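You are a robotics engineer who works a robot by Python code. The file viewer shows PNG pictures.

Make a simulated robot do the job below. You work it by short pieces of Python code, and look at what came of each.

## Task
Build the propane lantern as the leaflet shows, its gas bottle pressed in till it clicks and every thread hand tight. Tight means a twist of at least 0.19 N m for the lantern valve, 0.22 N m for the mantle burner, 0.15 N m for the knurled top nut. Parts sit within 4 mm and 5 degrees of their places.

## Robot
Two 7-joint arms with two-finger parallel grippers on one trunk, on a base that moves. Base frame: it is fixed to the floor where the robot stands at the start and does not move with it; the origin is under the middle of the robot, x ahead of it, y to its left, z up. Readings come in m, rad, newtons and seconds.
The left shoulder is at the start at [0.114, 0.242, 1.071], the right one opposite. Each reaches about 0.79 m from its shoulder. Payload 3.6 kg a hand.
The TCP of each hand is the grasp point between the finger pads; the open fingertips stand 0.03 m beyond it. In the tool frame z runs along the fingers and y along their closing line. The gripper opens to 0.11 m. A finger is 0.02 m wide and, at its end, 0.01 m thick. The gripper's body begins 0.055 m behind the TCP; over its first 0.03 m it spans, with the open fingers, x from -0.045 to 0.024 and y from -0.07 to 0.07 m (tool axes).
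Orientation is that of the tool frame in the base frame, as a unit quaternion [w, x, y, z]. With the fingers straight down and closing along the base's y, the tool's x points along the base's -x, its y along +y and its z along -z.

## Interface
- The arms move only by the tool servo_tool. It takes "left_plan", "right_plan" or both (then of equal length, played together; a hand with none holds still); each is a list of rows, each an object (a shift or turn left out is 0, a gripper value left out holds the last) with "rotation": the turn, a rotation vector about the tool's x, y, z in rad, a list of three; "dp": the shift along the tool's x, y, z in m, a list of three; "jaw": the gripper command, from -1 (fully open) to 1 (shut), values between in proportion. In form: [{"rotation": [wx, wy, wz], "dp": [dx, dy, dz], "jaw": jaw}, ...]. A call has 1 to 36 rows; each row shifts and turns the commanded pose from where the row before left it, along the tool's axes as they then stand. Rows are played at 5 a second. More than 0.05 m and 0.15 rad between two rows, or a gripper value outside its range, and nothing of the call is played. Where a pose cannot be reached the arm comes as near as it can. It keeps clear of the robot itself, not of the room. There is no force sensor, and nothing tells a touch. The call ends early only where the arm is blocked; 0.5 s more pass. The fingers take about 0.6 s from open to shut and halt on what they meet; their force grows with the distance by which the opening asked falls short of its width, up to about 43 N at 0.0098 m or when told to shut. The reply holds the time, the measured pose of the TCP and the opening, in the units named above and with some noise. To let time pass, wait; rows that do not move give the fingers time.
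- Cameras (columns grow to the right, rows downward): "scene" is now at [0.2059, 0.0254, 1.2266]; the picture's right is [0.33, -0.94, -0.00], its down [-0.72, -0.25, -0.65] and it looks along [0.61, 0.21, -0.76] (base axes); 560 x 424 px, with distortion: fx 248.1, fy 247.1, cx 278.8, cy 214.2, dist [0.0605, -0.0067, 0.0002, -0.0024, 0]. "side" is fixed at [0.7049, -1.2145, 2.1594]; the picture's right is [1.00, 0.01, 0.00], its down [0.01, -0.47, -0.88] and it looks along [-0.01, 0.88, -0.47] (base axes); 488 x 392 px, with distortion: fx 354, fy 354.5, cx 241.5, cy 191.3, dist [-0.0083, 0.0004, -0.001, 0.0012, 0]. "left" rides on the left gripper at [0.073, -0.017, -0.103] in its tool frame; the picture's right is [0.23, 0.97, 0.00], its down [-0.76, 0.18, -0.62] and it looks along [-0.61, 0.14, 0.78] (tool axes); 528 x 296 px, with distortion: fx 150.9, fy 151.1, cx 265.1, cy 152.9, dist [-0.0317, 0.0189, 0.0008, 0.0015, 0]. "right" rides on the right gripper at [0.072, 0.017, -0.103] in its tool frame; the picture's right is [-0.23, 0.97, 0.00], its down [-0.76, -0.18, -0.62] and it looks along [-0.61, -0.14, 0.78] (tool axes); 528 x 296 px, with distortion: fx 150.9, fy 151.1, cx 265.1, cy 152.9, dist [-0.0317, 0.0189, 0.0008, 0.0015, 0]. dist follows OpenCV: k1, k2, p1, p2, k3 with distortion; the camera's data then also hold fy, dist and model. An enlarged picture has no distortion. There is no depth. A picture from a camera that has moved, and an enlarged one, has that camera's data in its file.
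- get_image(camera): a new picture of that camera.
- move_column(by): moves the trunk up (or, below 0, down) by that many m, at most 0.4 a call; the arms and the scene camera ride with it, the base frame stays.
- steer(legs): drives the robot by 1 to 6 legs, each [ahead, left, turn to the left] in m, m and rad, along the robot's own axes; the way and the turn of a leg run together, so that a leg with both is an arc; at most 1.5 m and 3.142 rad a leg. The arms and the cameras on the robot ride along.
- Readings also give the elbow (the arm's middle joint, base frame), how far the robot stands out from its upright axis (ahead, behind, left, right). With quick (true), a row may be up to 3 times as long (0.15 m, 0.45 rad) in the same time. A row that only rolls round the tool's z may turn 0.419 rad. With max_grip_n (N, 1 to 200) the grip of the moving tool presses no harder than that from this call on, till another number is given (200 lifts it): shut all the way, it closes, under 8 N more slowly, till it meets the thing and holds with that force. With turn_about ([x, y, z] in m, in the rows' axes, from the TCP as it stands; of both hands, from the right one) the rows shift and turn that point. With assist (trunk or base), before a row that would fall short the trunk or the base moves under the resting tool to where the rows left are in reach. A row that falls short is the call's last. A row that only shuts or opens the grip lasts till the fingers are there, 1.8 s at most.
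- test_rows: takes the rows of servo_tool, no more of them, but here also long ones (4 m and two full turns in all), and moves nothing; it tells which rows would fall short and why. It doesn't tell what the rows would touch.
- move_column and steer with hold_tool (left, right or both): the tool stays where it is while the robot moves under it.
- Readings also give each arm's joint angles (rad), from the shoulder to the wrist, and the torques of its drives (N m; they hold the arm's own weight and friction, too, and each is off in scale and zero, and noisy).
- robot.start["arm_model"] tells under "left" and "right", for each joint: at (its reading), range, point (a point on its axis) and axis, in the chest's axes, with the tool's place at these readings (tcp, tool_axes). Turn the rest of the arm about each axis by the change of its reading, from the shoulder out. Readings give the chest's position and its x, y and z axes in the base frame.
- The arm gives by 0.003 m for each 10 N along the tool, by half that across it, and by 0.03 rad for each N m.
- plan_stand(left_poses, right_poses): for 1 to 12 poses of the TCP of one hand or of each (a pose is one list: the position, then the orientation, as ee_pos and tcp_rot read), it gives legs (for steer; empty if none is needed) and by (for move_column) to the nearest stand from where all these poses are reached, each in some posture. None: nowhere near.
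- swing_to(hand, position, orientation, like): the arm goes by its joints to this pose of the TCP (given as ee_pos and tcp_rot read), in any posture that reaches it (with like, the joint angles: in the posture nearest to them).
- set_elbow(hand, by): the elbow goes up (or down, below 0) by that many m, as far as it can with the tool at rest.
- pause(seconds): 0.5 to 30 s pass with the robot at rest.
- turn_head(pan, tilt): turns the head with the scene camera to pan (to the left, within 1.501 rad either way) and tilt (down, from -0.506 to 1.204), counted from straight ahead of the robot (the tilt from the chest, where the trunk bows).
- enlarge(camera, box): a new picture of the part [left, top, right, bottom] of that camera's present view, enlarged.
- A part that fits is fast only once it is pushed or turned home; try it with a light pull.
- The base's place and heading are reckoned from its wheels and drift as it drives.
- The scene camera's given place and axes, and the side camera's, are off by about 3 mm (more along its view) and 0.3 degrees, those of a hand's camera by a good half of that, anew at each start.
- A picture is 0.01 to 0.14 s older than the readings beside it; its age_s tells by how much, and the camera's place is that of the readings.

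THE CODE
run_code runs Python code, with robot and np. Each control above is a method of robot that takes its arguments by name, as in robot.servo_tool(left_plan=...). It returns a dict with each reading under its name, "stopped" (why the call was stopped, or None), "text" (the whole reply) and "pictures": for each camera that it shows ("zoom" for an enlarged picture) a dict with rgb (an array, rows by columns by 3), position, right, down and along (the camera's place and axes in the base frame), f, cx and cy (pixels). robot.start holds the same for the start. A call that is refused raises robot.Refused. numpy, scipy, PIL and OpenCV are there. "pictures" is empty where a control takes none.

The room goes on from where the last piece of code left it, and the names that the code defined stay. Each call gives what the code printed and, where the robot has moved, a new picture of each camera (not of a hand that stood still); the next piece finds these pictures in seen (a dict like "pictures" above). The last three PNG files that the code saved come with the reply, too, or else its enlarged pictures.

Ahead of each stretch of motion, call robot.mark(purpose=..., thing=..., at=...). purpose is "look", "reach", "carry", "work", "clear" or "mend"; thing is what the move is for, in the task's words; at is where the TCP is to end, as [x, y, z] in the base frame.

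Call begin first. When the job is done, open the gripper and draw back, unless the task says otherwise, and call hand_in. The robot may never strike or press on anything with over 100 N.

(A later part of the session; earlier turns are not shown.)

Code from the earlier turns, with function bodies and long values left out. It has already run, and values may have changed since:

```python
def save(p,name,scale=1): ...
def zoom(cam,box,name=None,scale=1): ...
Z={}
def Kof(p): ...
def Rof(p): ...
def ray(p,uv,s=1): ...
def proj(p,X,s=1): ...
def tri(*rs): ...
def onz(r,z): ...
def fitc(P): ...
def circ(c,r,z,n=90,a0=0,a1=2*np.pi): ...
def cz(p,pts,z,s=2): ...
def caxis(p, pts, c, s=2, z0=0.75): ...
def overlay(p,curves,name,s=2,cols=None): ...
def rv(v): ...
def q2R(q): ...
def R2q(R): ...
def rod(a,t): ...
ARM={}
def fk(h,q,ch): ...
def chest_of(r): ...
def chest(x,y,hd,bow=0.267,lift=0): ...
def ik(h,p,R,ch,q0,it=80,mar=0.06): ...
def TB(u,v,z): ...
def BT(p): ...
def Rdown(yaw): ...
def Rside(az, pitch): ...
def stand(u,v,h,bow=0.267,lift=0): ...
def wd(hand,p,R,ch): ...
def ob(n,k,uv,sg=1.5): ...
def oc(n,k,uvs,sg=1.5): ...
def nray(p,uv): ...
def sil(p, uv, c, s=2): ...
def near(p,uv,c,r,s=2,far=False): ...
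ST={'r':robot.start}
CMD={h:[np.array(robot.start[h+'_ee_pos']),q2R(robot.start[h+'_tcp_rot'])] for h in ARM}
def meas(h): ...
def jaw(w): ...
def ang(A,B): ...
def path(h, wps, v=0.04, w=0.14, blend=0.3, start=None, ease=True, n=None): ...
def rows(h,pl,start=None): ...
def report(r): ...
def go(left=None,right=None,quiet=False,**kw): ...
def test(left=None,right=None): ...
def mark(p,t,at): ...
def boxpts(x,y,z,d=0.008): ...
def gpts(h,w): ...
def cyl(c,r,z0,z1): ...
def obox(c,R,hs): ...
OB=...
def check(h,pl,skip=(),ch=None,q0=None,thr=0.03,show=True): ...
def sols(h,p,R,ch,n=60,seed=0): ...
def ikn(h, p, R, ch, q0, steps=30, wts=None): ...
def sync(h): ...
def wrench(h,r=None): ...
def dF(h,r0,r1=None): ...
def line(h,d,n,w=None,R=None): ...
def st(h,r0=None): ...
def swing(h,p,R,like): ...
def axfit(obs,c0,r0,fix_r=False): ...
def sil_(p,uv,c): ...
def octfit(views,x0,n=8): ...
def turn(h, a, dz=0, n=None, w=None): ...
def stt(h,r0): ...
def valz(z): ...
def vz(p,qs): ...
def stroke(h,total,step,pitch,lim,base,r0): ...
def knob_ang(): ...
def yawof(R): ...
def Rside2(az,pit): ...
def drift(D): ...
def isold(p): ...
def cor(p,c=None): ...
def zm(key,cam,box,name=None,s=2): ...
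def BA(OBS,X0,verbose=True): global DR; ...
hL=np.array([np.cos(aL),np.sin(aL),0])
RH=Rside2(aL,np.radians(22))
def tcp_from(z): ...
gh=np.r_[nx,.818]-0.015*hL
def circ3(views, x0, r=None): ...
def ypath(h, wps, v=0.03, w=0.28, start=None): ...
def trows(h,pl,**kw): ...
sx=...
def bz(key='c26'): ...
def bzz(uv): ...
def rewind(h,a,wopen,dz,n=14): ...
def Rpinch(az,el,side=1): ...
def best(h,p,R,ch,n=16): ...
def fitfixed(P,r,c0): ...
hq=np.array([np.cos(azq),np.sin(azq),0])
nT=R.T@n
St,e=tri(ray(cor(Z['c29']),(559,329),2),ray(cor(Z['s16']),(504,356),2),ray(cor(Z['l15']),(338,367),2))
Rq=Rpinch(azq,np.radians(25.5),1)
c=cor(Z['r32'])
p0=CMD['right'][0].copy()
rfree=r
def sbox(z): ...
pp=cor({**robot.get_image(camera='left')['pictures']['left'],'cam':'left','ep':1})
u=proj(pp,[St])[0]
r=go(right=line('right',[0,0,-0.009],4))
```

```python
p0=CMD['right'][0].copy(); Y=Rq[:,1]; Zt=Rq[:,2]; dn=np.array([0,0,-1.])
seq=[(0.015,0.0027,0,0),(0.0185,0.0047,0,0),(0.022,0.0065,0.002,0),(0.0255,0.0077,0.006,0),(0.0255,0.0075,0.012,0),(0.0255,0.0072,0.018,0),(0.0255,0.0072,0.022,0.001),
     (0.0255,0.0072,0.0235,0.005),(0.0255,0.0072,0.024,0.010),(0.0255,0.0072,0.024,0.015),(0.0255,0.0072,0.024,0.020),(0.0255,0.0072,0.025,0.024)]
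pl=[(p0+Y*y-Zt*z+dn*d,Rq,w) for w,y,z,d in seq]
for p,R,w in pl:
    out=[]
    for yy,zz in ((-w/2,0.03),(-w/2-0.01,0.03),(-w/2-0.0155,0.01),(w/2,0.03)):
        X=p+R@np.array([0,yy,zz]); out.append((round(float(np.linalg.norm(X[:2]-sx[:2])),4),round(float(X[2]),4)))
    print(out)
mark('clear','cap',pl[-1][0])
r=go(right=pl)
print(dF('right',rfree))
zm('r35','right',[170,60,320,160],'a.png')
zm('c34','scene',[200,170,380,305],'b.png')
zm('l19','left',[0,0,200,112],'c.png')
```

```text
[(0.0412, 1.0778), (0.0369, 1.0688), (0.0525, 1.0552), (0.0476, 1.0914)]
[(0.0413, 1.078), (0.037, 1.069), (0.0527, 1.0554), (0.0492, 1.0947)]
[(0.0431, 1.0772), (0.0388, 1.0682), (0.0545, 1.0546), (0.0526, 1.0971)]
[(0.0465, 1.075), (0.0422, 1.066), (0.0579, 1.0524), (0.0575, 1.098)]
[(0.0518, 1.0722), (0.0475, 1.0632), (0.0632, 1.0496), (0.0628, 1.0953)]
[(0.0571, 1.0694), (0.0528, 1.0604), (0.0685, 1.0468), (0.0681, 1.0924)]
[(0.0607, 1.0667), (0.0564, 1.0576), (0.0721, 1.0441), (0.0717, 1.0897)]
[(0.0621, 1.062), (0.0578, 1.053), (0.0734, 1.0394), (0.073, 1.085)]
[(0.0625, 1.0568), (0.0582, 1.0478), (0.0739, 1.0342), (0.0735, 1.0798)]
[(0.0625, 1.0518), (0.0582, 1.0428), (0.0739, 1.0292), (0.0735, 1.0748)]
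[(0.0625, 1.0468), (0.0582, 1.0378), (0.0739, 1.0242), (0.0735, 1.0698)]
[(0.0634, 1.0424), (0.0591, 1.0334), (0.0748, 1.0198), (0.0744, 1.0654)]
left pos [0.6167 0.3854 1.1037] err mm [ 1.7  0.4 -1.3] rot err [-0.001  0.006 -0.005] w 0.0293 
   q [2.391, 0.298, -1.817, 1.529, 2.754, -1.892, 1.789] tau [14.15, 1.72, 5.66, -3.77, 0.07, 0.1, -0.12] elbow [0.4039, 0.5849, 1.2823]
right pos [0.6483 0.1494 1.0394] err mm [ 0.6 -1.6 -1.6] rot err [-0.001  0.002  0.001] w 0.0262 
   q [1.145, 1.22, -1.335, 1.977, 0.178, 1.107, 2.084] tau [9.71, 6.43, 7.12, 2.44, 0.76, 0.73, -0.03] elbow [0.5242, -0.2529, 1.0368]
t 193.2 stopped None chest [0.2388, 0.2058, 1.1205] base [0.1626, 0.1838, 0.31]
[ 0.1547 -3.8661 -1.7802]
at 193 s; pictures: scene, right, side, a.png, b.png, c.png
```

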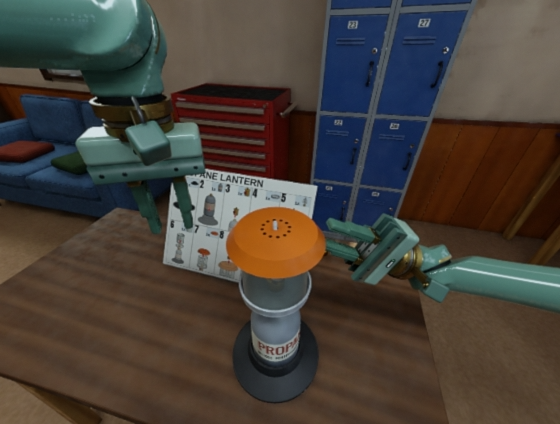

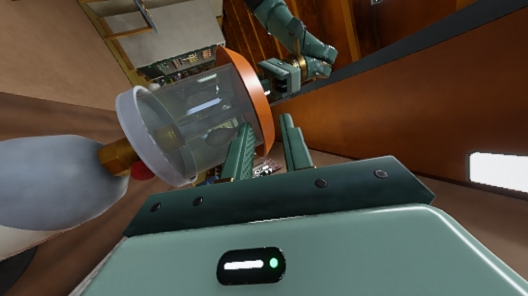

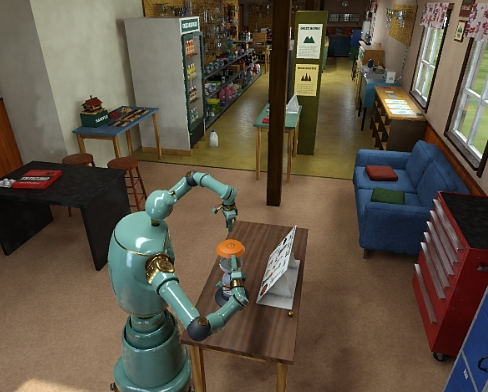

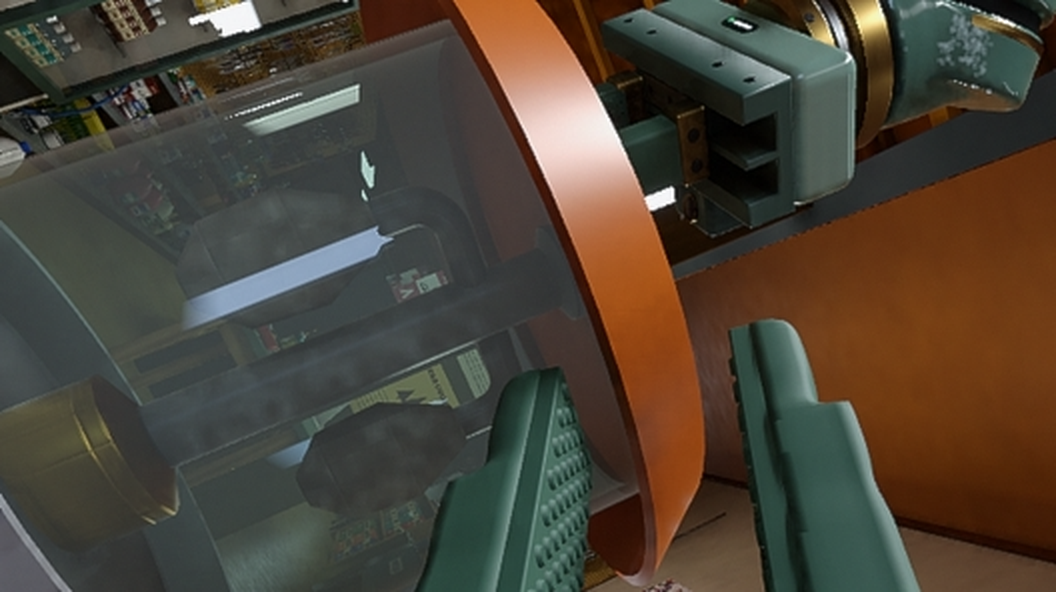

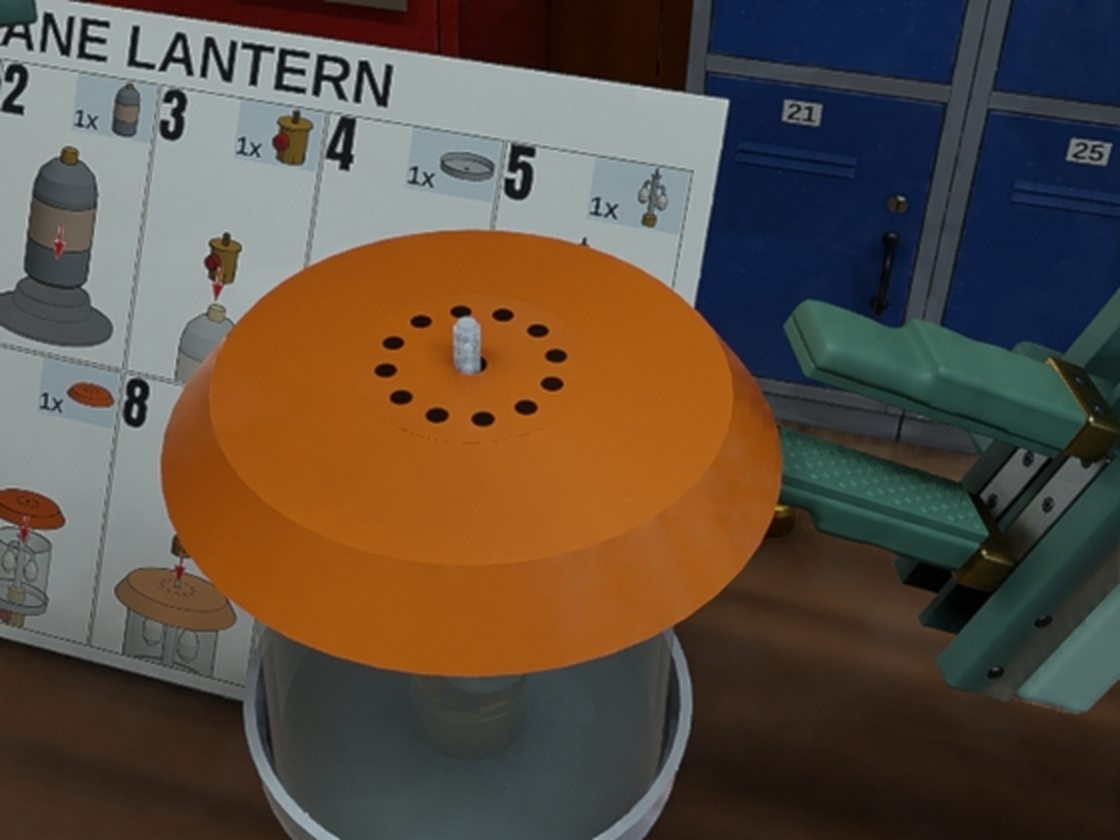

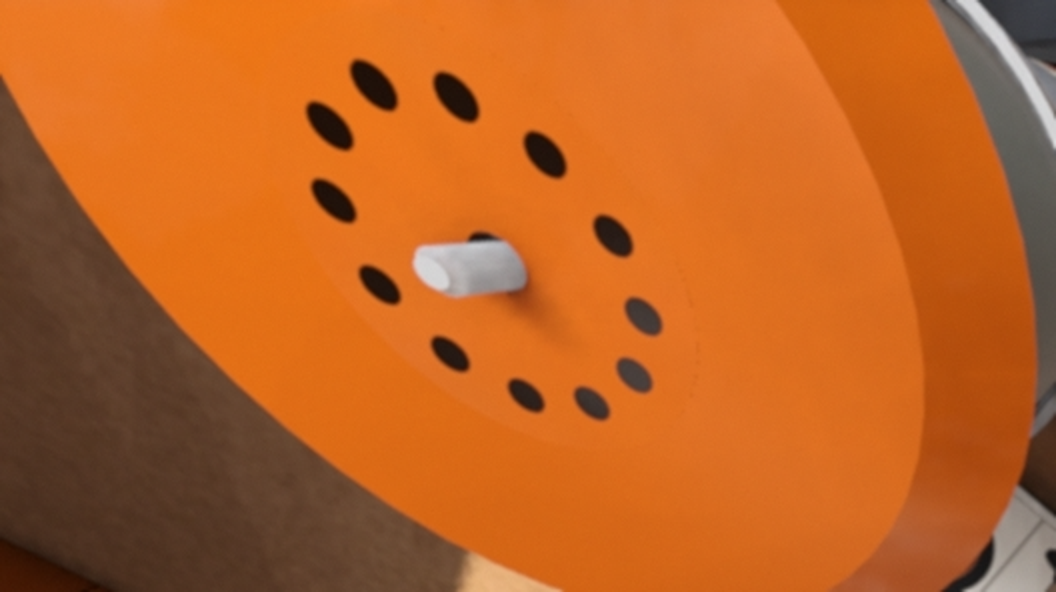

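```python
print(ARM['right']['rg'])
c0=chest_of(ST['r']); print(c0)
Nt=np.array([0.9415,0.1125,0.7565])
top=np.array([sx[0],sx[1],1.10])
for dz in (-0.06,-0.10,-0.12,-0.14,-0.17,-0.2):
    ch=(c0[0]+[0,0,dz],c0[1])
    print('dz',dz,'wd nut',round(wd('right',Nt,Rdown(np.radians(80)),ch),3),'wd top',round(wd('right',top,Rdown(0.4),ch),3))
    for nm,p,y in (('nut',Nt,80),('top',top,22),('top+',top+[0,0,0.03],22)):
        S=sols('right',p,Rdown(np.radians(y)),ch,n=40)
        if len(S)==0: print('  ',nm,'none'); continue
        lo,hi=ARM['right']['rg'].T
        mar=np.minimum(S[:,:6]-lo[:6],hi[:6]-S[:,:6]).min(1)
        for sg in (1,-1):
            m=S[:,5]*sg>0
            if m.any():
                i=np.argmax(np.where(m,mar,-9)); print('  ',nm,sg,int(m.sum()),np.round(S[i],2),round(mar[i],2))
```

```text
[[-1.1519  2.9671]
 [-0.4014  2.5656]
 [-2.5656  2.5656]
 [ 0.0349  2.5133]
 [-2.8623  2.8623]
 [-2.8623  2.8623]
 [-3.002   3.002 ]]
(array([0.2388, 0.2058, 1.1205]), array([[ 0.9282, -0.3085,  0.208 ],
       [ 0.3011,  0.9512,  0.0673],
       [-0.2186,  0.0002,  0.9758]]))
dz -0.06 wd nut 0.633 wd top 0.464
   nut none
   top 1 2 [ 2.33  0.4  -1.52  1.58 -1.89  2.28 -2.79  0.6  -0.03  1.21] 0.58
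   top+ 1 3 [ 2.41  0.38 -1.55  1.49 -1.87  2.34 -2.87  0.59 -0.03  1.23] 0.52
dz -0.1 wd nut 0.627 wd top 0.486
   nut none
   top 1 3 [ 2.43  0.37 -1.56  1.46 -1.86  2.36 -2.91  0.59 -0.02  1.19] 0.5
   top+ none
dz -0.12 wd nut 0.625 wd top 0.497
   nut none
   top 1 3 [ 2.59  0.33 -1.75  1.4  -1.66  2.26 -2.94  0.56 -0.02  1.21] 0.38
   top+ none
dz -0.14 wd nut 0.624 wd top 0.51
   nut none
   top none
   top+ 1 2 [ 2.49  0.26 -1.47  1.2  -2.23  2.8   2.94  0.57  0.    1.17] 0.06
dz -0.17 wd nut 0.624 wd top 0.529
   nut none
   top 1 2 [ 2.49  0.26 -1.47  1.2  -2.23  2.8   2.94  0.57  0.    1.14] 0.06
   top+ 1 2 [ 2.62  0.21 -1.63  1.05 -2.11  2.8   2.82  0.54  0.01  1.17] 0.06
   top+ -1 4 [ 2.89  0.11 -2.19  1.05 -2.72 -2.37  1.55  0.49  0.02  1.21] 0.08
dz -0.2 wd nut 0.625 wd top 0.549
   nut none
   top 1 2 [ 2.62  0.21 -1.63  1.05 -2.11  2.8   2.82  0.54  0.01  1.14] 0.06
   top -1 4 [ 2.89  0.11 -2.19  1.05 -2.72 -2.37  1.55  0.49  0.02  1.18] 0.08
   top+ 1 3 [ 2.9   0.03 -2.26  0.86 -1.45  2.59  2.67  0.48  0.04  1.18] 0.07
   top+ -1 4 [ 2.88  0.05 -2.2   0.86 -2.52 -2.61  1.69  0.48  0.04  1.18] 0.09
at 193 s; pictures: none, as the robot has not moved
```

```python
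def pose(p,R): return [float(a) for a in p]+R2q(R)
print(robot.plan_stand(right_poses=[pose(Nt,Rdown(np.radians(80)))])['text'])
print(robot.plan_stand(right_poses=[pose(Nt,Rdown(np.radians(80))),pose(top+[0,0,0.02],Rdown(np.radians(22)))])['text'])
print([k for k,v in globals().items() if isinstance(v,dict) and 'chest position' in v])
seenc=set()
for k,v in list(globals().items()):
    if isinstance(v,dict) and 'chest position' in v:
        c=chest_of(v); print(k,np.round(c[0],4),round(float(np.arcsin(-c[1][2,0])),4),v.get('base position',v.get('base')))
print(ST['r']['text'])
```

```text
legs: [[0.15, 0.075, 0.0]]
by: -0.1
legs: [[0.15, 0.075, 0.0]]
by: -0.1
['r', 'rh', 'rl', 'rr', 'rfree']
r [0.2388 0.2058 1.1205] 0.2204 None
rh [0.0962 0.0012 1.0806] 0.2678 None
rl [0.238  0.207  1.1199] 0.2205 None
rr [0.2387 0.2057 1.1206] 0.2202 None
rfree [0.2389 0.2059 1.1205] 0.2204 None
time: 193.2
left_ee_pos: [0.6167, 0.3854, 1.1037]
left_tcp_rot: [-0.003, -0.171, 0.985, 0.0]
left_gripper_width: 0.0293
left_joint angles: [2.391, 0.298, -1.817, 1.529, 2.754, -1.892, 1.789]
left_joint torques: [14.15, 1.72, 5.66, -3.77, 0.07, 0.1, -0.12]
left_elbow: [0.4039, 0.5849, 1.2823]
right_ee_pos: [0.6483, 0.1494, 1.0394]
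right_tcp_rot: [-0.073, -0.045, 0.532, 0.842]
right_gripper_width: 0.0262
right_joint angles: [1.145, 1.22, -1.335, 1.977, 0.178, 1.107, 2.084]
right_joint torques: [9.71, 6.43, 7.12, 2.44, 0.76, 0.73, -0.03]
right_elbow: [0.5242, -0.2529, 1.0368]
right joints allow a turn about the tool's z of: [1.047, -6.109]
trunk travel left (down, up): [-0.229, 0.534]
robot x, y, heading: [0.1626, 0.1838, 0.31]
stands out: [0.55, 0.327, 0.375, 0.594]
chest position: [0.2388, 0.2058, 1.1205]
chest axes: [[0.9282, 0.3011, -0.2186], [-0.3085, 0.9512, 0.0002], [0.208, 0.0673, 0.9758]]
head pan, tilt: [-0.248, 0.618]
at 193 s; pictures: scene, side
```

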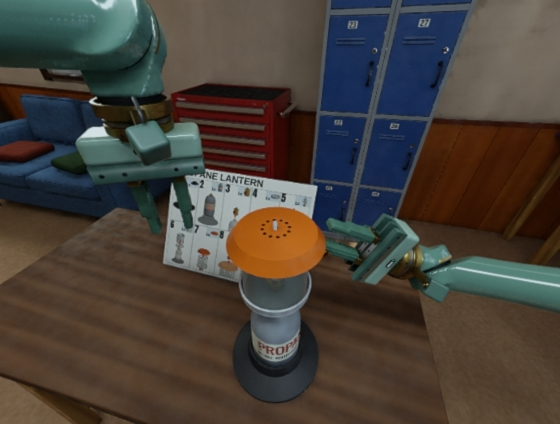

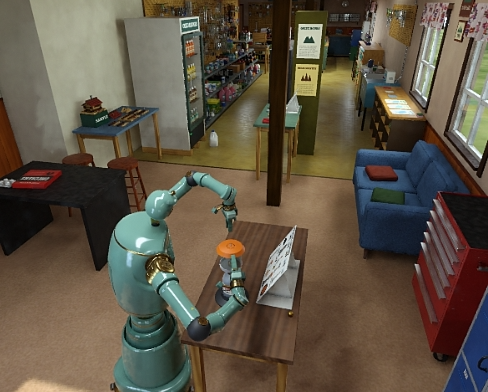

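```python
last=None
for k,z in Z.items():
    if z.get('cam')=='scene':
        s=(tuple(np.round(z['position'],2)),tuple(np.round(z['along'],2)))
        if s!=last: print(k,s)
        last=s
pr=CMD['right'][0]
for y in (80,60,100,22):
    pl=path('right',[(pr-Rq[:,2]*0.06,Rq,0.03),(np.array([0.75,0.0,0.95]),Rdown(np.radians(y)),0.045),(Nt+[0,0,0.06],None,None),(Nt,None,None)],v=0.04,w=0.14)
    trows('right',pl)
print(BT(np.array([0.1626,0.1838,0])),BT(Nt),BT(top))
```

```text
c1 ((np.float64(0.21), np.float64(0.03), np.float64(1.23)), (np.float64(0.61), np.float64(0.21), np.float64(-0.76)))
c11 ((np.float64(0.2), np.float64(0.02), np.float64(1.23)), (np.float64(0.61), np.float64(0.21), np.float64(-0.76)))
c12 ((np.float64(0.21), np.float64(0.03), np.float64(1.23)), (np.float64(0.61), np.float64(0.21), np.float64(-0.76)))
c18 ((np.float64(0.38), np.float64(0.23), np.float64(1.25)), (np.float64(0.81), np.float64(0.05), np.float64(-0.58)))
c28 ((np.float64(0.36), np.float64(0.22), np.float64(1.29)), (np.float64(0.81), np.float64(0.05), np.float64(-0.58)))
28 right hand would fall short: row 25, 26, 27, 28 (row 25: the arm is stretched; short by 0.011 m and 0.0 rad; the last pose is in reach with the trunk moved by -0.15 m; with assist the robot looks for a place from which the rows are in reach)
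27 right hand would fall short: row 24, 25, 26, 27 (row 24: the arm is stretched; short by 0.01 m and 0.0 rad; the last pose is in reach with the trunk moved by -0.15 m; with assist the robot looks for a place from which the rows are in reach)
29 right hand would fall short: row 26, 27, 28, 29 (row 26: the arm is stretched; short by 0.011 m and 0.0 rad; the last pose is in reach with the trunk moved by -0.15 m; with assist the robot looks for a place from which the rows are in reach)
26 right hand would fall short: row 14, 15, 16, 17, 24, 25 (row 14: joint 3, 7 at its end (1 is at the shoulder); short by 0.004 m and 0.07 rad; the last pose is in reach with the trunk moved by -0.15 m; with assist the robot looks for a place from which the rows are in reach)
[-0.2698  0.169   0.    ] [0.5065 0.2639 0.7565] [0.1744 0.3281 1.1   ]
at 193 s; pictures: scene, side
```

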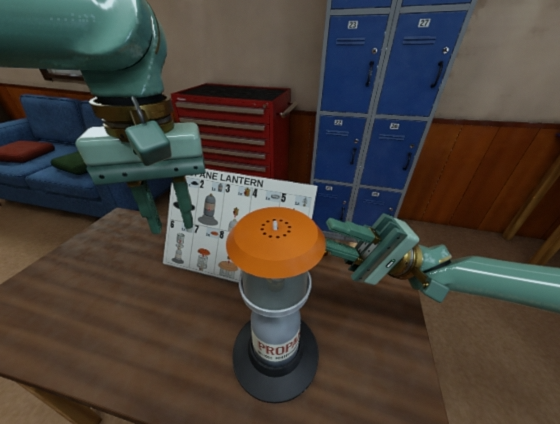

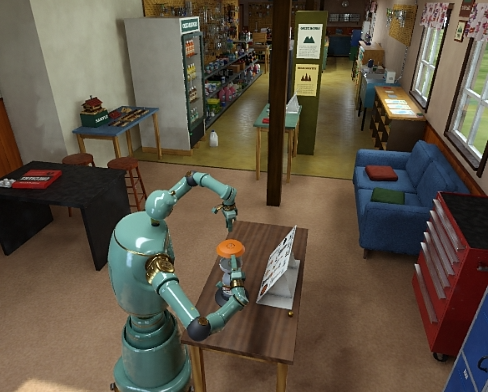

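```python
def chd(dz,k=1.15):
    b=0.2204-k*dz; z=1.1205+dz; return chest(0.1626+0.0012,0.1838+0.0004,0.31,b,z-0.7365-0.357*np.cos(b))
def best(h,p,R,ch,n=60):
    S=sols(h,p,R,ch,n=n); out=[]
    if len(S)==0: return 'none'
    lo,hi=ARM[h]['rg'].T
    for sg in (1,-1):
        m=S[:,5]*sg>0
        if m.any():
            c=[]
            for s in S[m][:8]:
                q,e=ikn(h,p,R,ch,s[:7]); c.append((round(float(np.minimum(q[:6]-lo[:6],hi[:6]-q[:6]).min()),2),np.round(q,2).tolist(),np.round(fk(h,q,ch)[2][3],2).tolist()))
            out.append(max(c))
    return out
for dz in (-0.10,-0.13,-0.15,-0.17):
    ch=chd(dz); print('dz',dz,ch[0],'wd nut',round(wd('right',Nt,Rdown(np.radians(80)),ch),3))
    print('  nut',best('right',Nt,Rdown(np.radians(80)),ch))
    print('  top',best('right',top+[0,0,0.025],Rdown(np.radians(60)),ch))
    print('  hold',best('left',np.array([sx[0],sx[1],0.818])-0.015*hL,RH,ch))
print(RH,hL,gh)
```

```text
dz -0.1 [0.2757 0.22   1.0205] wd nut 0.59
  nut [(0.52, [1.74, 0.39, -1.37, 0.61, -2.35, 1.84, 1.68], [0.68, -0.0, 0.97]), (0.57, [1.55, 0.27, -0.57, 0.6, 1.37, -2.13, -0.28], [0.67, 0.02, 0.93])]
  top [(0.34, [2.62, 0.39, -1.52, 1.53, -1.82, 2.42, 2.75], [0.61, -0.02, 1.21])]
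  hold [(0.44, [1.03, 0.46, -1.01, 2.07, -2.21, 0.93, 2.61], [0.37, 0.63, 0.8]), (0.44, [0.64, 0.07, -0.53, 2.07, 1.48, -1.57, -0.11], [0.33, 0.5, 0.72])]
dz -0.13 [0.2867 0.2236 0.9905] wd nut 0.577
  nut [(0.51, [1.82, 0.48, -1.39, 0.79, -2.35, 1.92, 1.73], [0.69, -0.03, 0.95]), (0.55, [1.57, 0.34, -0.61, 0.79, 1.56, -2.31, -0.09], [0.68, 0.0, 0.89])]
  top [(0.27, [2.7, 0.36, -1.48, 1.45, -1.9, 2.56, 2.64], [0.61, -0.01, 1.19])]
  hold [(0.36, [1.86, 0.58, -1.81, 2.15, -2.45, 0.26, -2.57], [0.45, 0.68, 0.95]), (0.36, [0.73, 0.07, -0.55, 2.15, 1.5, -1.62, 0.03], [0.35, 0.51, 0.7])]
dz -0.15 [0.294  0.2259 0.9705] wd nut 0.568
  nut [(0.5, [1.87, 0.53, -1.4, 0.87, -2.36, 1.97, 1.75], [0.69, -0.04, 0.94]), (0.49, [1.62, 0.4, -0.7, 0.87, 1.72, -2.38, 0.03], [0.69, -0.01, 0.88])]
  top [(0.18, [2.78, 0.34, -1.52, 1.4, -1.89, 2.61, 2.57], [0.6, -0.01, 1.18]), (0.05, [2.72, 0.34, -1.41, 1.4, -2.81, -2.76, 1.75], [0.62, -0.0, 1.17])]
  hold [(0.32, [1.04, 0.36, -0.83, 2.19, -2.37, 1.22, 2.63], [0.4, 0.61, 0.73]), (0.32, [0.95, 0.27, -0.73, 2.19, 1.47, -1.37, 0.15], [0.39, 0.58, 0.71])]
dz -0.17 [0.3012 0.2282 0.9505] wd nut 0.561
  nut [(0.5, [1.93, 0.56, -1.41, 0.94, -2.36, 2.02, 1.76], [0.7, -0.05, 0.93]), (0.47, [1.7, 0.46, -0.83, 0.94, 1.89, -2.39, 0.11], [0.7, -0.03, 0.88])]
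  top [(0.1, [2.87, 0.32, -1.55, 1.34, -1.89, 2.68, 2.49], [0.6, -0.01, 1.17]), (0.11, [2.84, 0.32, -1.5, 1.34, -2.75, -2.74, 1.68], [0.6, -0.0, 1.17])]
  hold [(0.28, [1.06, 0.31, -0.78, 2.24, -2.42, 1.34, 2.64], [0.41, 0.6, 0.71]), (0.28, [1.02, 0.27, -0.73, 2.24, 1.48, -1.4, 0.24], [0.41, 0.58, 0.7])]
[[-0.1524  0.9135  0.3771]
 [ 0.3422  0.4067 -0.847 ]
 [-0.9272 -0.     -0.3746]] [ 0.4067 -0.9135  0.    ] [0.6247 0.2591 0.818 ]
at 193 s; pictures: none, as the robot has not moved
```

```python
OB['cap']=cyl(sx,0.0745,1.044,1.067); OB['globe']=cyl(sx,0.055,0.944,1.057); OB['tray']=cyl(sx,0.06,0.942,0.958)
DZ=-0.12
pr=CMD['right'][0].copy()
Rn=Rdown(np.radians(80))
P1=np.array([0.83,0.02,1.0])
plR=path('right',[(pr-Rq[:,2]*0.045,Rq,0.0255,0.5),(pr-Rq[:,2]*0.09+[0.02,0,0.0],Rq@rv([0,0.0,0]),0.03),(P1,Rn,0.048)],v=0.035,w=0.13)
Qs=check('right',plR,thr=0.04)
for q in Qs[::2]: print(np.round(q,2))
gh=np.array([sx[0],sx[1],0.818])-0.015*hL
preL=gh-RH[:,2]*0.12
pl0=CMD['left'][0]
plL=path('left',[(pl0+[-0.015,0.04,-0.01],None,0.04),(preL-[0,0,DZ],RH,0.11)],v=0.03,w=0.11)
Ql=check('left',plL,thr=0.04)
for q in Ql[::3]: print(np.round(q,2))
test(left=plL,right=plR)
```

```text
right 24 rows; ik err 0.0002 q end [ 2.06  0.87 -1.75  1.34 -2.07  2.    1.86] elbow [ 0.6052 -0.1609  1.1667] 
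  near: {('fing', 'globe'): (0.0094, 0), ('fing', 'cap'): (0.0041, 0), ('fing', 'burner'): (0.0274, 0)}
[ 1.15  1.22 -1.33  1.98  0.18  1.11  2.09]
[ 1.12  1.27 -1.34  1.93  0.12  1.23  2.06]
[ 1.11  1.28 -1.35  1.76 -0.01  1.44  2.05]
[ 1.21  1.26 -1.35  1.62 -0.27  1.55  2.14]
[ 1.34  1.21 -1.35  1.49 -0.55  1.66  2.19]
[ 1.47  1.15 -1.36  1.39 -0.84  1.8   2.18]
[ 1.6   1.09 -1.4   1.3  -1.11  1.93  2.11]
[ 1.73  1.03 -1.46  1.24 -1.35  2.03  2.02]
[ 1.84  0.98 -1.54  1.22 -1.56  2.09  1.93]
[ 1.93  0.93 -1.61  1.23 -1.74  2.09  1.88]
[ 2.    0.9  -1.68  1.27 -1.91  2.06  1.85]
[ 2.05  0.87 -1.74  1.33 -2.04  2.01  1.86]
left 21 rows; ik err 0.0001 q end [ 1.31  0.9  -1.21  2.14  2.   -0.69 -0.37] elbow [0.2977 0.7187 1.0226] 
  near: {('fing', 'cap'): (0.0268, 11), ('fing', 'globe'): (0.0392, 13)}
[ 2.4   0.33 -1.82  1.56  2.75 -1.89  1.79]
[ 2.34  0.51 -1.75  1.76  2.56 -1.78  1.69]
[ 2.2   0.63 -1.62  1.96  2.28 -1.58  1.5 ]
[ 2.02  0.75 -1.5   2.11  2.02 -1.38  1.27]
[ 1.82  0.84 -1.4   2.21  1.81 -1.15  0.95]
[ 1.6   0.91 -1.33  2.23  1.72 -0.9   0.51]
[ 1.4   0.92 -1.25  2.18  1.87 -0.7  -0.11]
24 rows: every row is in reach
at 193 s; pictures: scene, side
```

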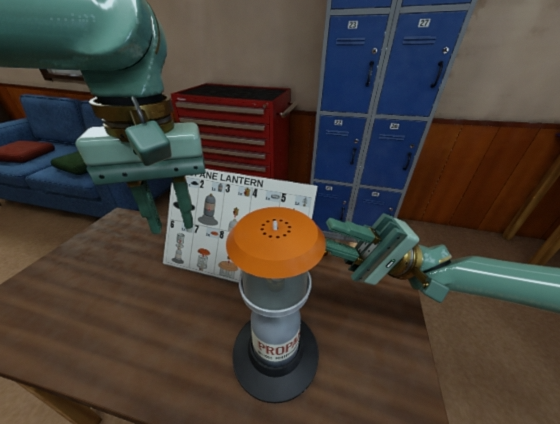

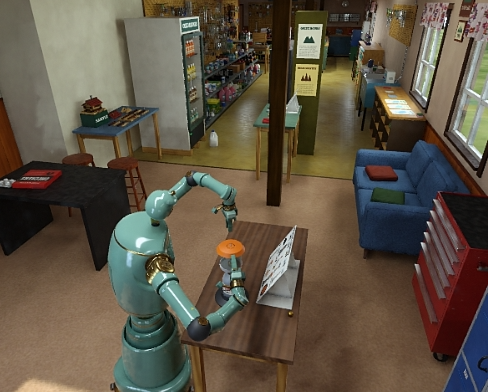

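```python
P1=np.array([0.885,0.055,1.0])
plR=path('right',[(pr-Rq[:,2]*0.045,Rq,0.0255,0.5),(pr-Rq[:,2]*0.085+[0.02,0,0.0],Rq,0.03),(P1,Rn,0.048)],v=0.035,w=0.13)
plL=path('left',[(pl0+[-0.015,0.055,-0.01],None,0.04),(preL-[0,0,DZ],RH,0.11)],v=0.03,w=0.10)
Qs=check('right',plR,thr=0.04); Ql=check('left',plL,thr=0.04)
dR=[(P1+[0,0,DZ*i/6],Rn,0.048) for i in range(7)]; dL=[(preL+[0,0,-DZ+DZ*i/6],RH,0.11) for i in range(7)]
check('right',dR[-2:],ch=chd(DZ),q0=Qs[-1],thr=0.06); check('right',dR,q0=Qs[-1],thr=0.06); check('left',dL[-2:],ch=chd(DZ),q0=Ql[-1],thr=0.06);check('left',dL,q0=Ql[-1],thr=0.06)
test(left=plL,right=plR)
```

```text
right 24 rows; ik err 0.0002 q end [ 2.05  0.61 -1.84  0.92 -1.97  1.95  1.71] elbow [ 0.6316 -0.0841  1.1742] 
  near: {('fing', 'globe'): (0.0094, 0), ('fing', 'cap'): (0.0041, 0), ('fing', 'burner'): (0.0274, 0)}
left 23 rows; ik err 0.0 q end [ 1.31  0.9  -1.21  2.14  2.   -0.69 -0.37] elbow [0.2976 0.7187 1.0224] 
  near: {('fing', 'cap'): (0.032, 13)}
right 2 rows; ik err 0.0 q end [ 2.22  0.78 -1.81  1.25 -2.01  1.97  1.86] elbow [ 0.6565 -0.122   1.0528] 
  near: {}
right 7 rows; ik err 0.0002 q end [ 1.81  0.63 -1.78  0.95 -1.96  1.7   1.85] elbow [ 0.6369 -0.0886  1.1108] 
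  near: {}
left 2 rows; ik err 0.0 q end [ 1.42  0.97 -1.21  2.32  1.8  -0.64 -0.18] elbow [0.3231 0.7426 0.9017] 
  near: {}
left 7 rows; ik err 0.0 q end [ 1.02  0.84 -1.22  1.98  2.   -0.61 -0.75] elbow [0.2791 0.6978 0.9603] 
  near: {('fing', 'globe'): (0.0545, 0), ('fing', 'tray'): (0.0495, 2)}
24 rows: every row is in reach
at 193 s; pictures: scene, side
```

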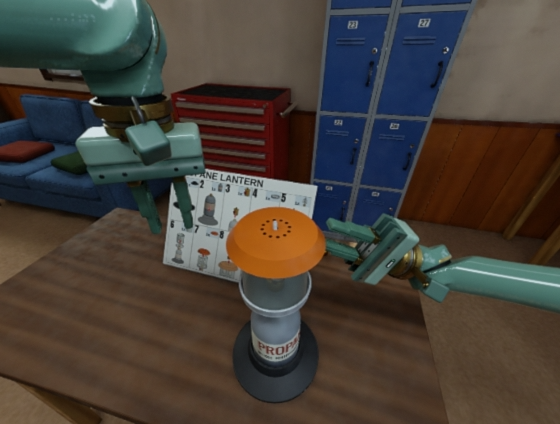

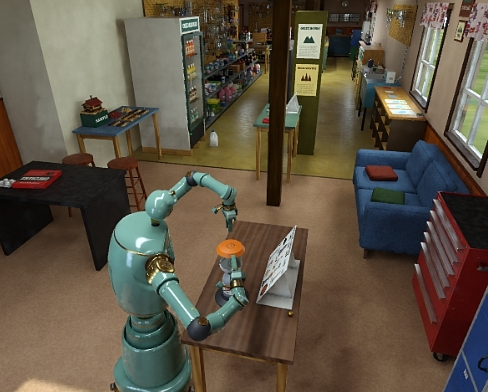

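```python
mark('reach','knurled top nut',P1)
r=go(left=plL,right=plR,max_grip_n=200)
```

```text
left pos [0.58   0.3619 0.9818] err mm [ 1.   1.1 -1.2] rot err [ 0.001  0.002 -0.001] w 0.1099 
   q [1.3, 0.895, -1.204, 2.135, 1.995, -0.696, -0.372] tau [11.86, 3.04, 6.53, 1.73, 0.27, 0.75, -0.07] elbow [0.2956, 0.7179, 1.0179]
right pos [0.8837 0.0538 0.9987] err mm [-1.3 -1.2 -1.3] rot err [-0.001  0.002  0.   ] w 0.0469 
   q [2.037, 0.618, -1.827, 0.93, -1.984, 1.957, 1.71] tau [18.07, -0.55, 6.08, -1.49, 0.14, 0.02, 0.03] elbow [0.6302, -0.0866, 1.1704]
t 198.5 stopped None chest [0.2389, 0.206, 1.1205] base [0.1626, 0.1838, 0.31]
at 198 s; pictures: scene, right, left, side
```

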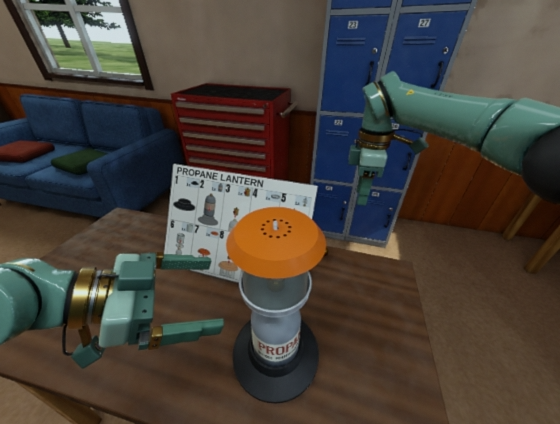

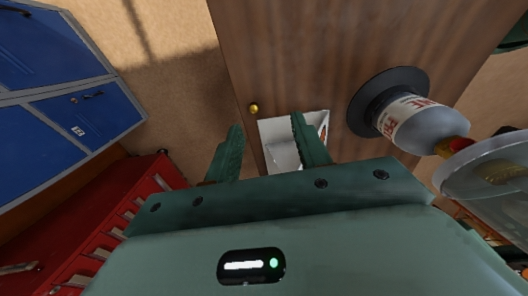

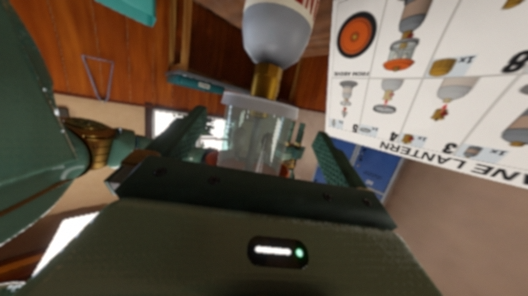

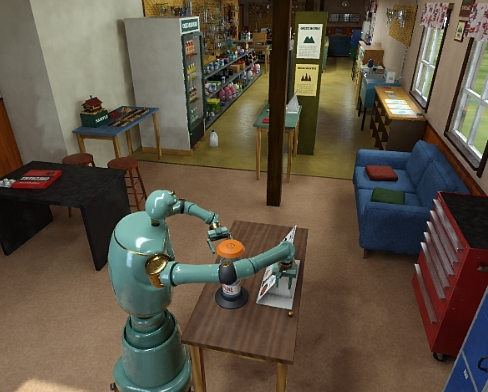

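```python
zm('r36','right',[210,85,298,135],'a.png')
zm('c35','scene',[220,190,340,280])
mark('reach','knurled top nut',P1+[0,0,DZ])
r=robot.move_column(by=DZ); ST['r']=r; report(r); sync('left'); sync('right')
print(r['text'])
pp=cor({**robot.get_image(camera='right')['pictures']['right'],'cam':'right','ep':1})
u=proj(pp,[[0.9415,0.1125,0.735]])[0]; print(u)
zm('r37','right',[int(u[0]-44),int(u[1]-25),int(u[0]+44),int(u[1]+25)],'b.png')
print(proj(cor(Z['r36']),[[0.9415,0.1125,0.741]],2),proj(cor(Z['r37']),[[0.9415,0.1125,0.741]],2))
```

```text
left pos [0.5787 0.3621 0.8628] err mm [  -0.3    1.3 -120.2] rot err [0.003 0.004 0.002] w 0.1099 
   q [1.204, 0.909, -0.974, 2.334, 1.768, -0.808, -0.12] tau [9.45, 2.94, 5.38, 1.75, 0.28, 0.84, -0.15] elbow [0.3168, 0.7322, 0.8635]
right pos [0.8845 0.0555 0.8798] err mm [  -0.5    0.5 -120.2] rot err [-0.002 -0.001 -0.001] w 0.0469 
   q [2.169, 0.822, -1.702, 1.307, -2.107, 2.018, 1.869] tau [15.28, -0.83, 7.29, -0.36, 0.32, -0.05, 0.02] elbow [0.6587, -0.1301, 1.0411]
t 200.5 stopped None chest [0.2872, 0.2236, 1.0022] base [0.1625, 0.1838, 0.31]
time: 200.5
left_ee_pos: [0.5787, 0.3621, 0.8628]
left_tcp_rot: [0.467, 0.451, 0.697, -0.304]
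left_gripper_width: 0.1099
left_joint angles: [1.204, 0.909, -0.974, 2.334, 1.768, -0.808, -0.12]
left_joint torques: [9.45, 2.94, 5.38, 1.75, 0.28, 0.84, -0.15]
left_elbow: [0.3168, 0.7322, 0.8635]
right_ee_pos: [0.8845, 0.0555, 0.8798]
right_tcp_rot: [0.0, -0.642, 0.766, -0.001]
right_gripper_width: 0.0469
right_joint angles: [2.169, 0.822, -1.702, 1.307, -2.107, 2.018, 1.869]
right_joint torques: [15.28, -0.83, 7.29, -0.36, 0.32, -0.05, 0.02]
right_elbow: [0.6587, -0.1301, 1.0411]
trunk travel left (down, up): [-0.109, 0.654]
robot x, y, heading: [0.1625, 0.1838, 0.31]
stands out: [0.707, 0.327, 0.546, 0.517]
chest position: [0.2872, 0.2236, 1.0022]
chest axes: [[0.8866, 0.2876, -0.3622], [-0.3085, 0.9512, 0.0], [0.3446, 0.1117, 0.9321]]
head pan, tilt: [-0.248, 0.618]
[250.9093 131.8095]
[[529.6348 291.9564]] [[538.3075 327.5627]]
at 200 s; pictures: scene, right, left, side, a.png, b.png
```

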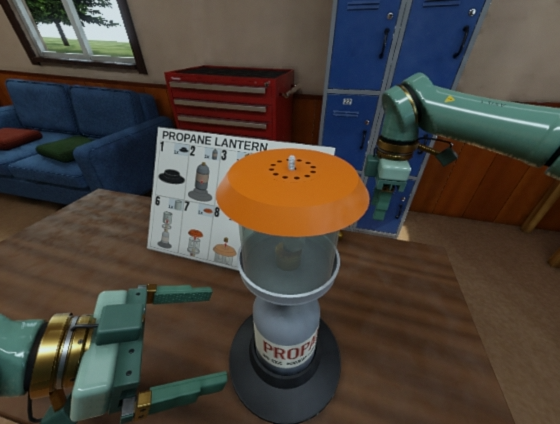

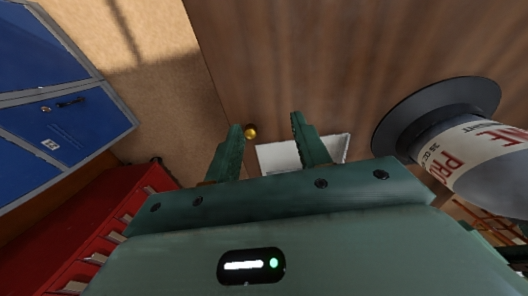

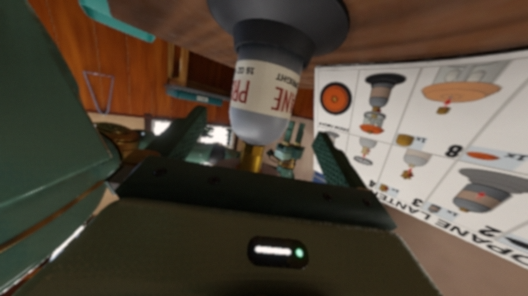

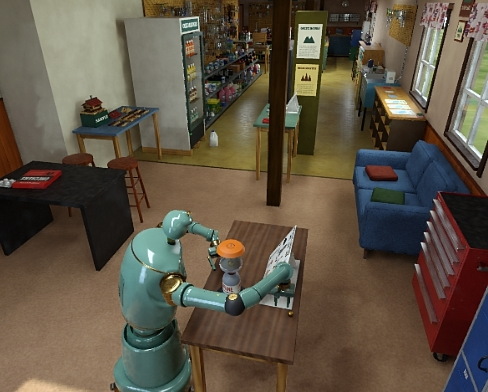

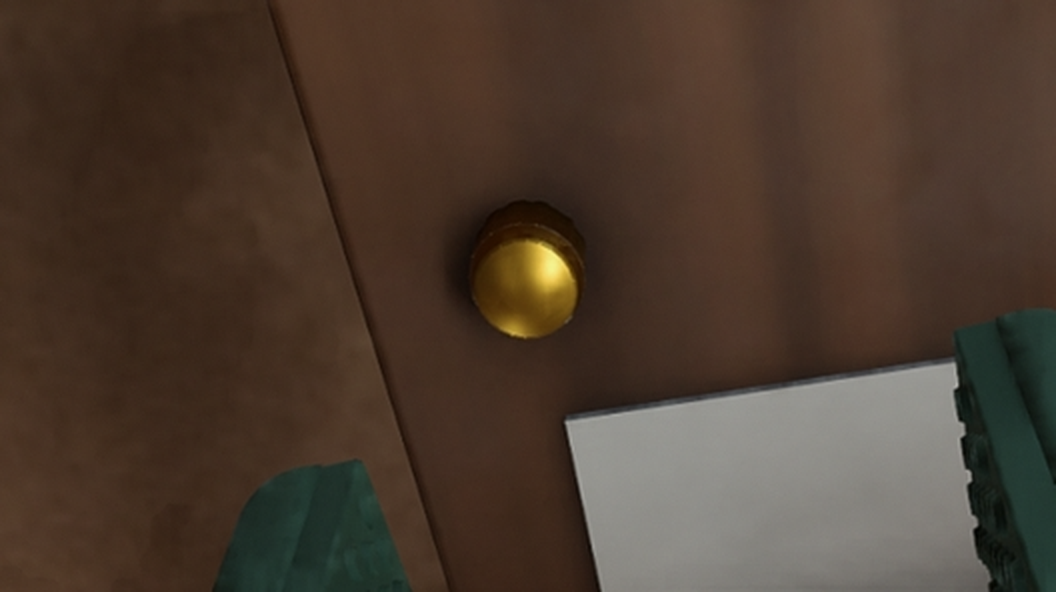

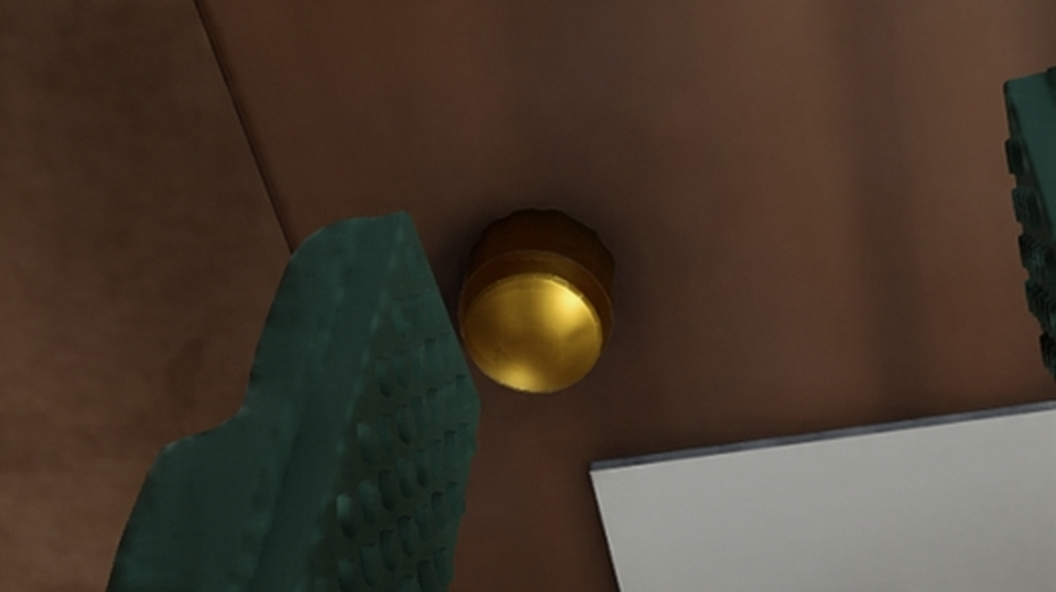

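```python
a,b=cor(Z['r36']),cor(Z['r37'])
X,e=tri(ray(a,(526,288),2),ray(b,(533,334),2)); print(X,e)
for z in (0.738,0.741,0.744):
    print(z,onz(ray(a,(526,288),2),z),onz(ray(b,(533,334),2),z))
# widths
for nm,uu,z in (('top',((463,335),(603,333)),0.741),('shoulder',((459,315),(612,318)),0.735),('bottom',((470,262),(616,270)),0.722)):
    P=[onz(ray(b,u,2),z) for u in uu]; print(nm,np.linalg.norm(P[0]-P[1]),(P[0]+P[1])/2)
print('bottom front',onz(ray(b,(545,209),2),0.722))
print('leaflet corner',BT(onz(ray(b,(591,468),2),0.724)),BT(onz(ray(a,(566,420),2),0.724)))
```

```text
[0.9394 0.1081 0.7508] [0.0001, 0.0001]
0.738 [0.9425 0.1124 0.738 ] [0.9439 0.1148 0.738 ]
0.741 [0.9418 0.1114 0.741 ] [0.9428 0.1132 0.741 ]
0.744 [0.9411 0.1104 0.744 ] [0.9417 0.1117 0.744 ]
top 0.022138234400567454 [0.9428 0.1132 0.741 ]
shoulder 0.024560385270380042 [0.9431 0.1135 0.735 ]
bottom 0.02415733458148036 [0.942  0.1119 0.722 ]
bottom front [0.9371 0.1027 0.722 ]
leaflet corner [0.5086 0.3037 0.724 ] [0.5081 0.3022 0.724 ]
at 200 s; pictures: none, as the robot has not moved
```

```python
Ng=np.array([0.9423,0.1123,0.7552])
Rn=Rdown(np.radians(78))
plN=path('right',[(Ng+[-0.008,-0.016,0.06],Rn,0.046),(Ng,Rn,0.046,0.5)],v=0.03,w=0.1)
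check('right',plN,thr=0.05)
for k in ('leaflet','leafback'): print(k,[ (c.cell_contents) for c in OB[k].__closure__])
zm('c36','scene',[300,60,480,260],'a.png')
zm('r38','right',[230,110,380,190],'b.png')
zm('s17','side',[235,215,325,325],'c.png')
```

```text
right 10 rows; ik err 0.0002 q end [ 1.89  0.49 -1.65  0.79 -2.07  1.76  1.84] elbow [ 0.6904 -0.0274  0.9744] 
  near: {('body', 'leaflet'): (0.0081, 5), ('fore', 'leaflet'): (0.0095, 6), ('fing', 'table'): (0.0032, 9), ('fing', 'apron'): (0.0252, 9)}
leaflet [array([[ 0.4863,  0.2114, -0.8478],
       [-0.1052,  0.9774,  0.1834],
       [ 0.8674,  0.    ,  0.4975]]), array([0.8844, 0.3871, 0.855 ]), array([0.1527, 0.214 , 0.004 ])]
leafback [array([[ 0.9774,  0.2114,  0.    ],
       [-0.2114,  0.9774,  0.    ],
       [ 0.    ,  0.    ,  1.    ]]), array([0.9372, 0.3757, 0.7825]), array([0.045, 0.145, 0.06 ])]
at 200 s; pictures: a.png, b.png, c.png
```

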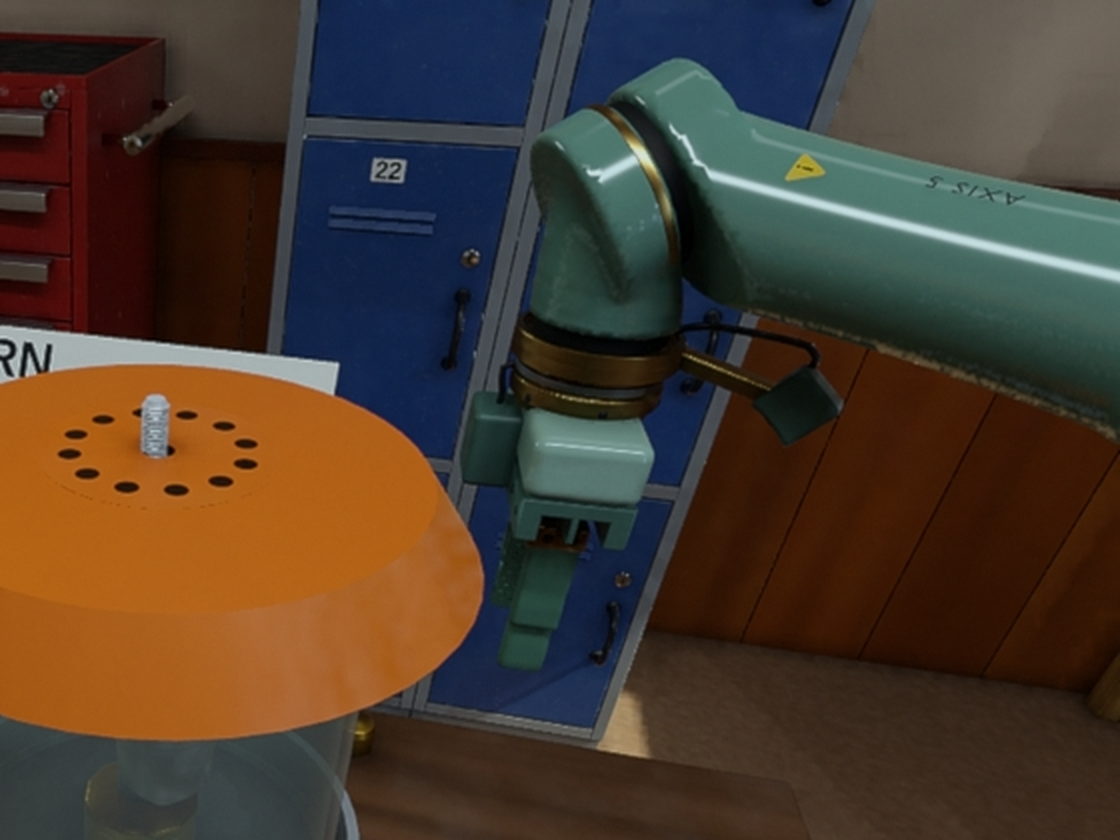

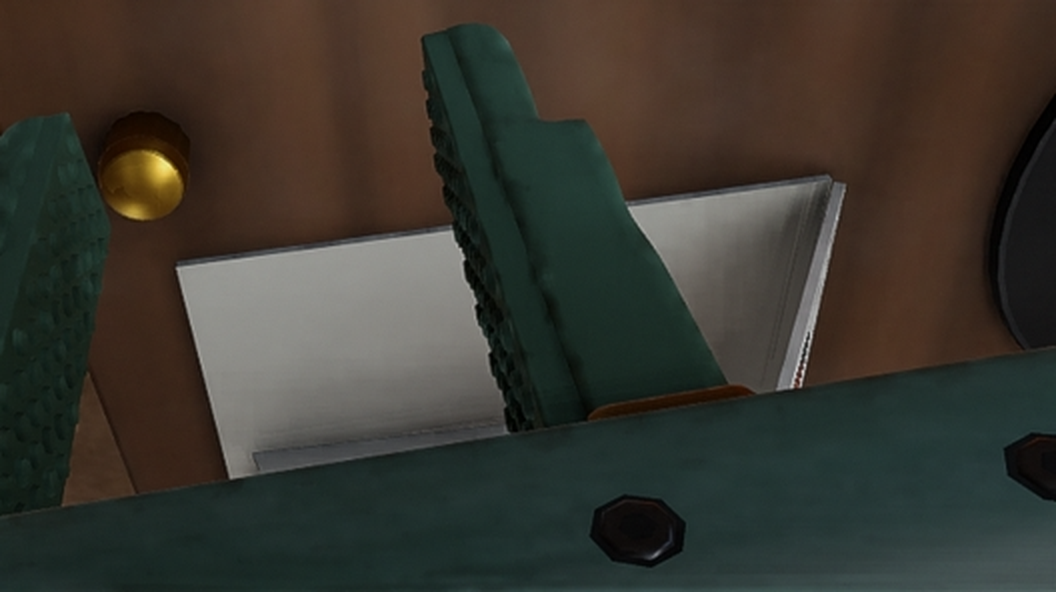

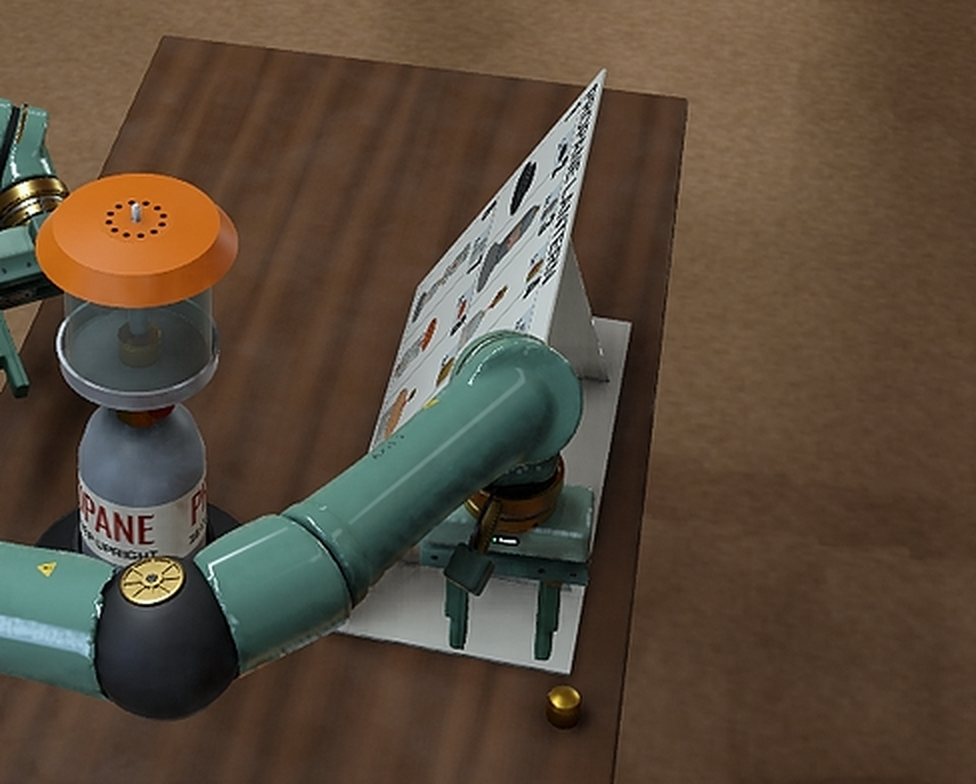

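```python
X,e=tri(ray(cor(Z['c36']),(338,362),2),ray(cor(Z['c31']),(870,133),2),ray(cor(Z['c33']),(934,127),2)); print(X,BT(X),e)
print('on plane v', [BT(o+v*t) for o,v in [ray(cor(Z['c36']),(338,362),2)] for t in (0.44,0.46,0.48)])
ev=TB(0,1,0)-TB(0,0,0); eu=TB(1,0,0)-TB(0,0,0)
preN=Ng-ev*0.032+[0,0,0.035]
plN=path('right',[(preN,Rn,0.046),(Ng-ev*0.012+[0,0,0.004],Rn,0.046,0.5),(Ng,Rn,0.046,0.4)],v=0.03,w=0.1)
Q=check('right',plN,thr=0.05)
pp,RR,P,A=fk('right',Q[-1],chest_of(ST['r'])); print(BT(P[5]),A[5],A[5]@eu,A[5]@ev)
pp,RR,P,A=fk('right',np.array(ST['r']['right_joint angles']),chest_of(ST['r'])); print(P[5],A[5])
c=cor(Z['c36']); print(proj(c,[P[5],P[5]+A[5]*0.04,P[5]-A[5]*0.04,P[5]+[0,0,0.035],P[5]+ev*0.035,pp+[0,0,0.10]+ev*0.045],2))
trows('right',plN)
```

```text
[0.9101 0.1612 0.9859] [0.4656 0.3049 0.9859] [0.0001, 0.0001, 0.0001]
on plane v [array([0.3786, 0.3007, 1.0176]), array([0.3973, 0.3017, 1.0108]), array([0.4161, 0.3026, 1.004 ])]
right 10 rows; ik err 0.0002 q end [ 1.89  0.49 -1.65  0.79 -2.07  1.76  1.84] elbow [ 0.6904 -0.0275  0.9745] 
  near: {('body', 'leaflet'): (0.0244, 6), ('fore', 'leaflet'): (0.0138, 9), ('fing', 'table'): (0.0032, 9), ('fing', 'apron'): (0.0252, 9)}
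[0.5072 0.2639 0.9452] [-0.054   0.8642 -0.5002] -0.23540630050225297 0.8333047728436265
[0.8819 0.0551 1.0663] [-0.1032  0.8585 -0.5024]
[[637.2007 201.9969]
 [541.494  254.0386]
 [737.5256 147.444 ]
 [664.2769 106.1291]
 [546.1244 196.159 ]
 [475.7401 399.4204]]
10 every row is in reach
at 200 s; pictures: scene, side
```

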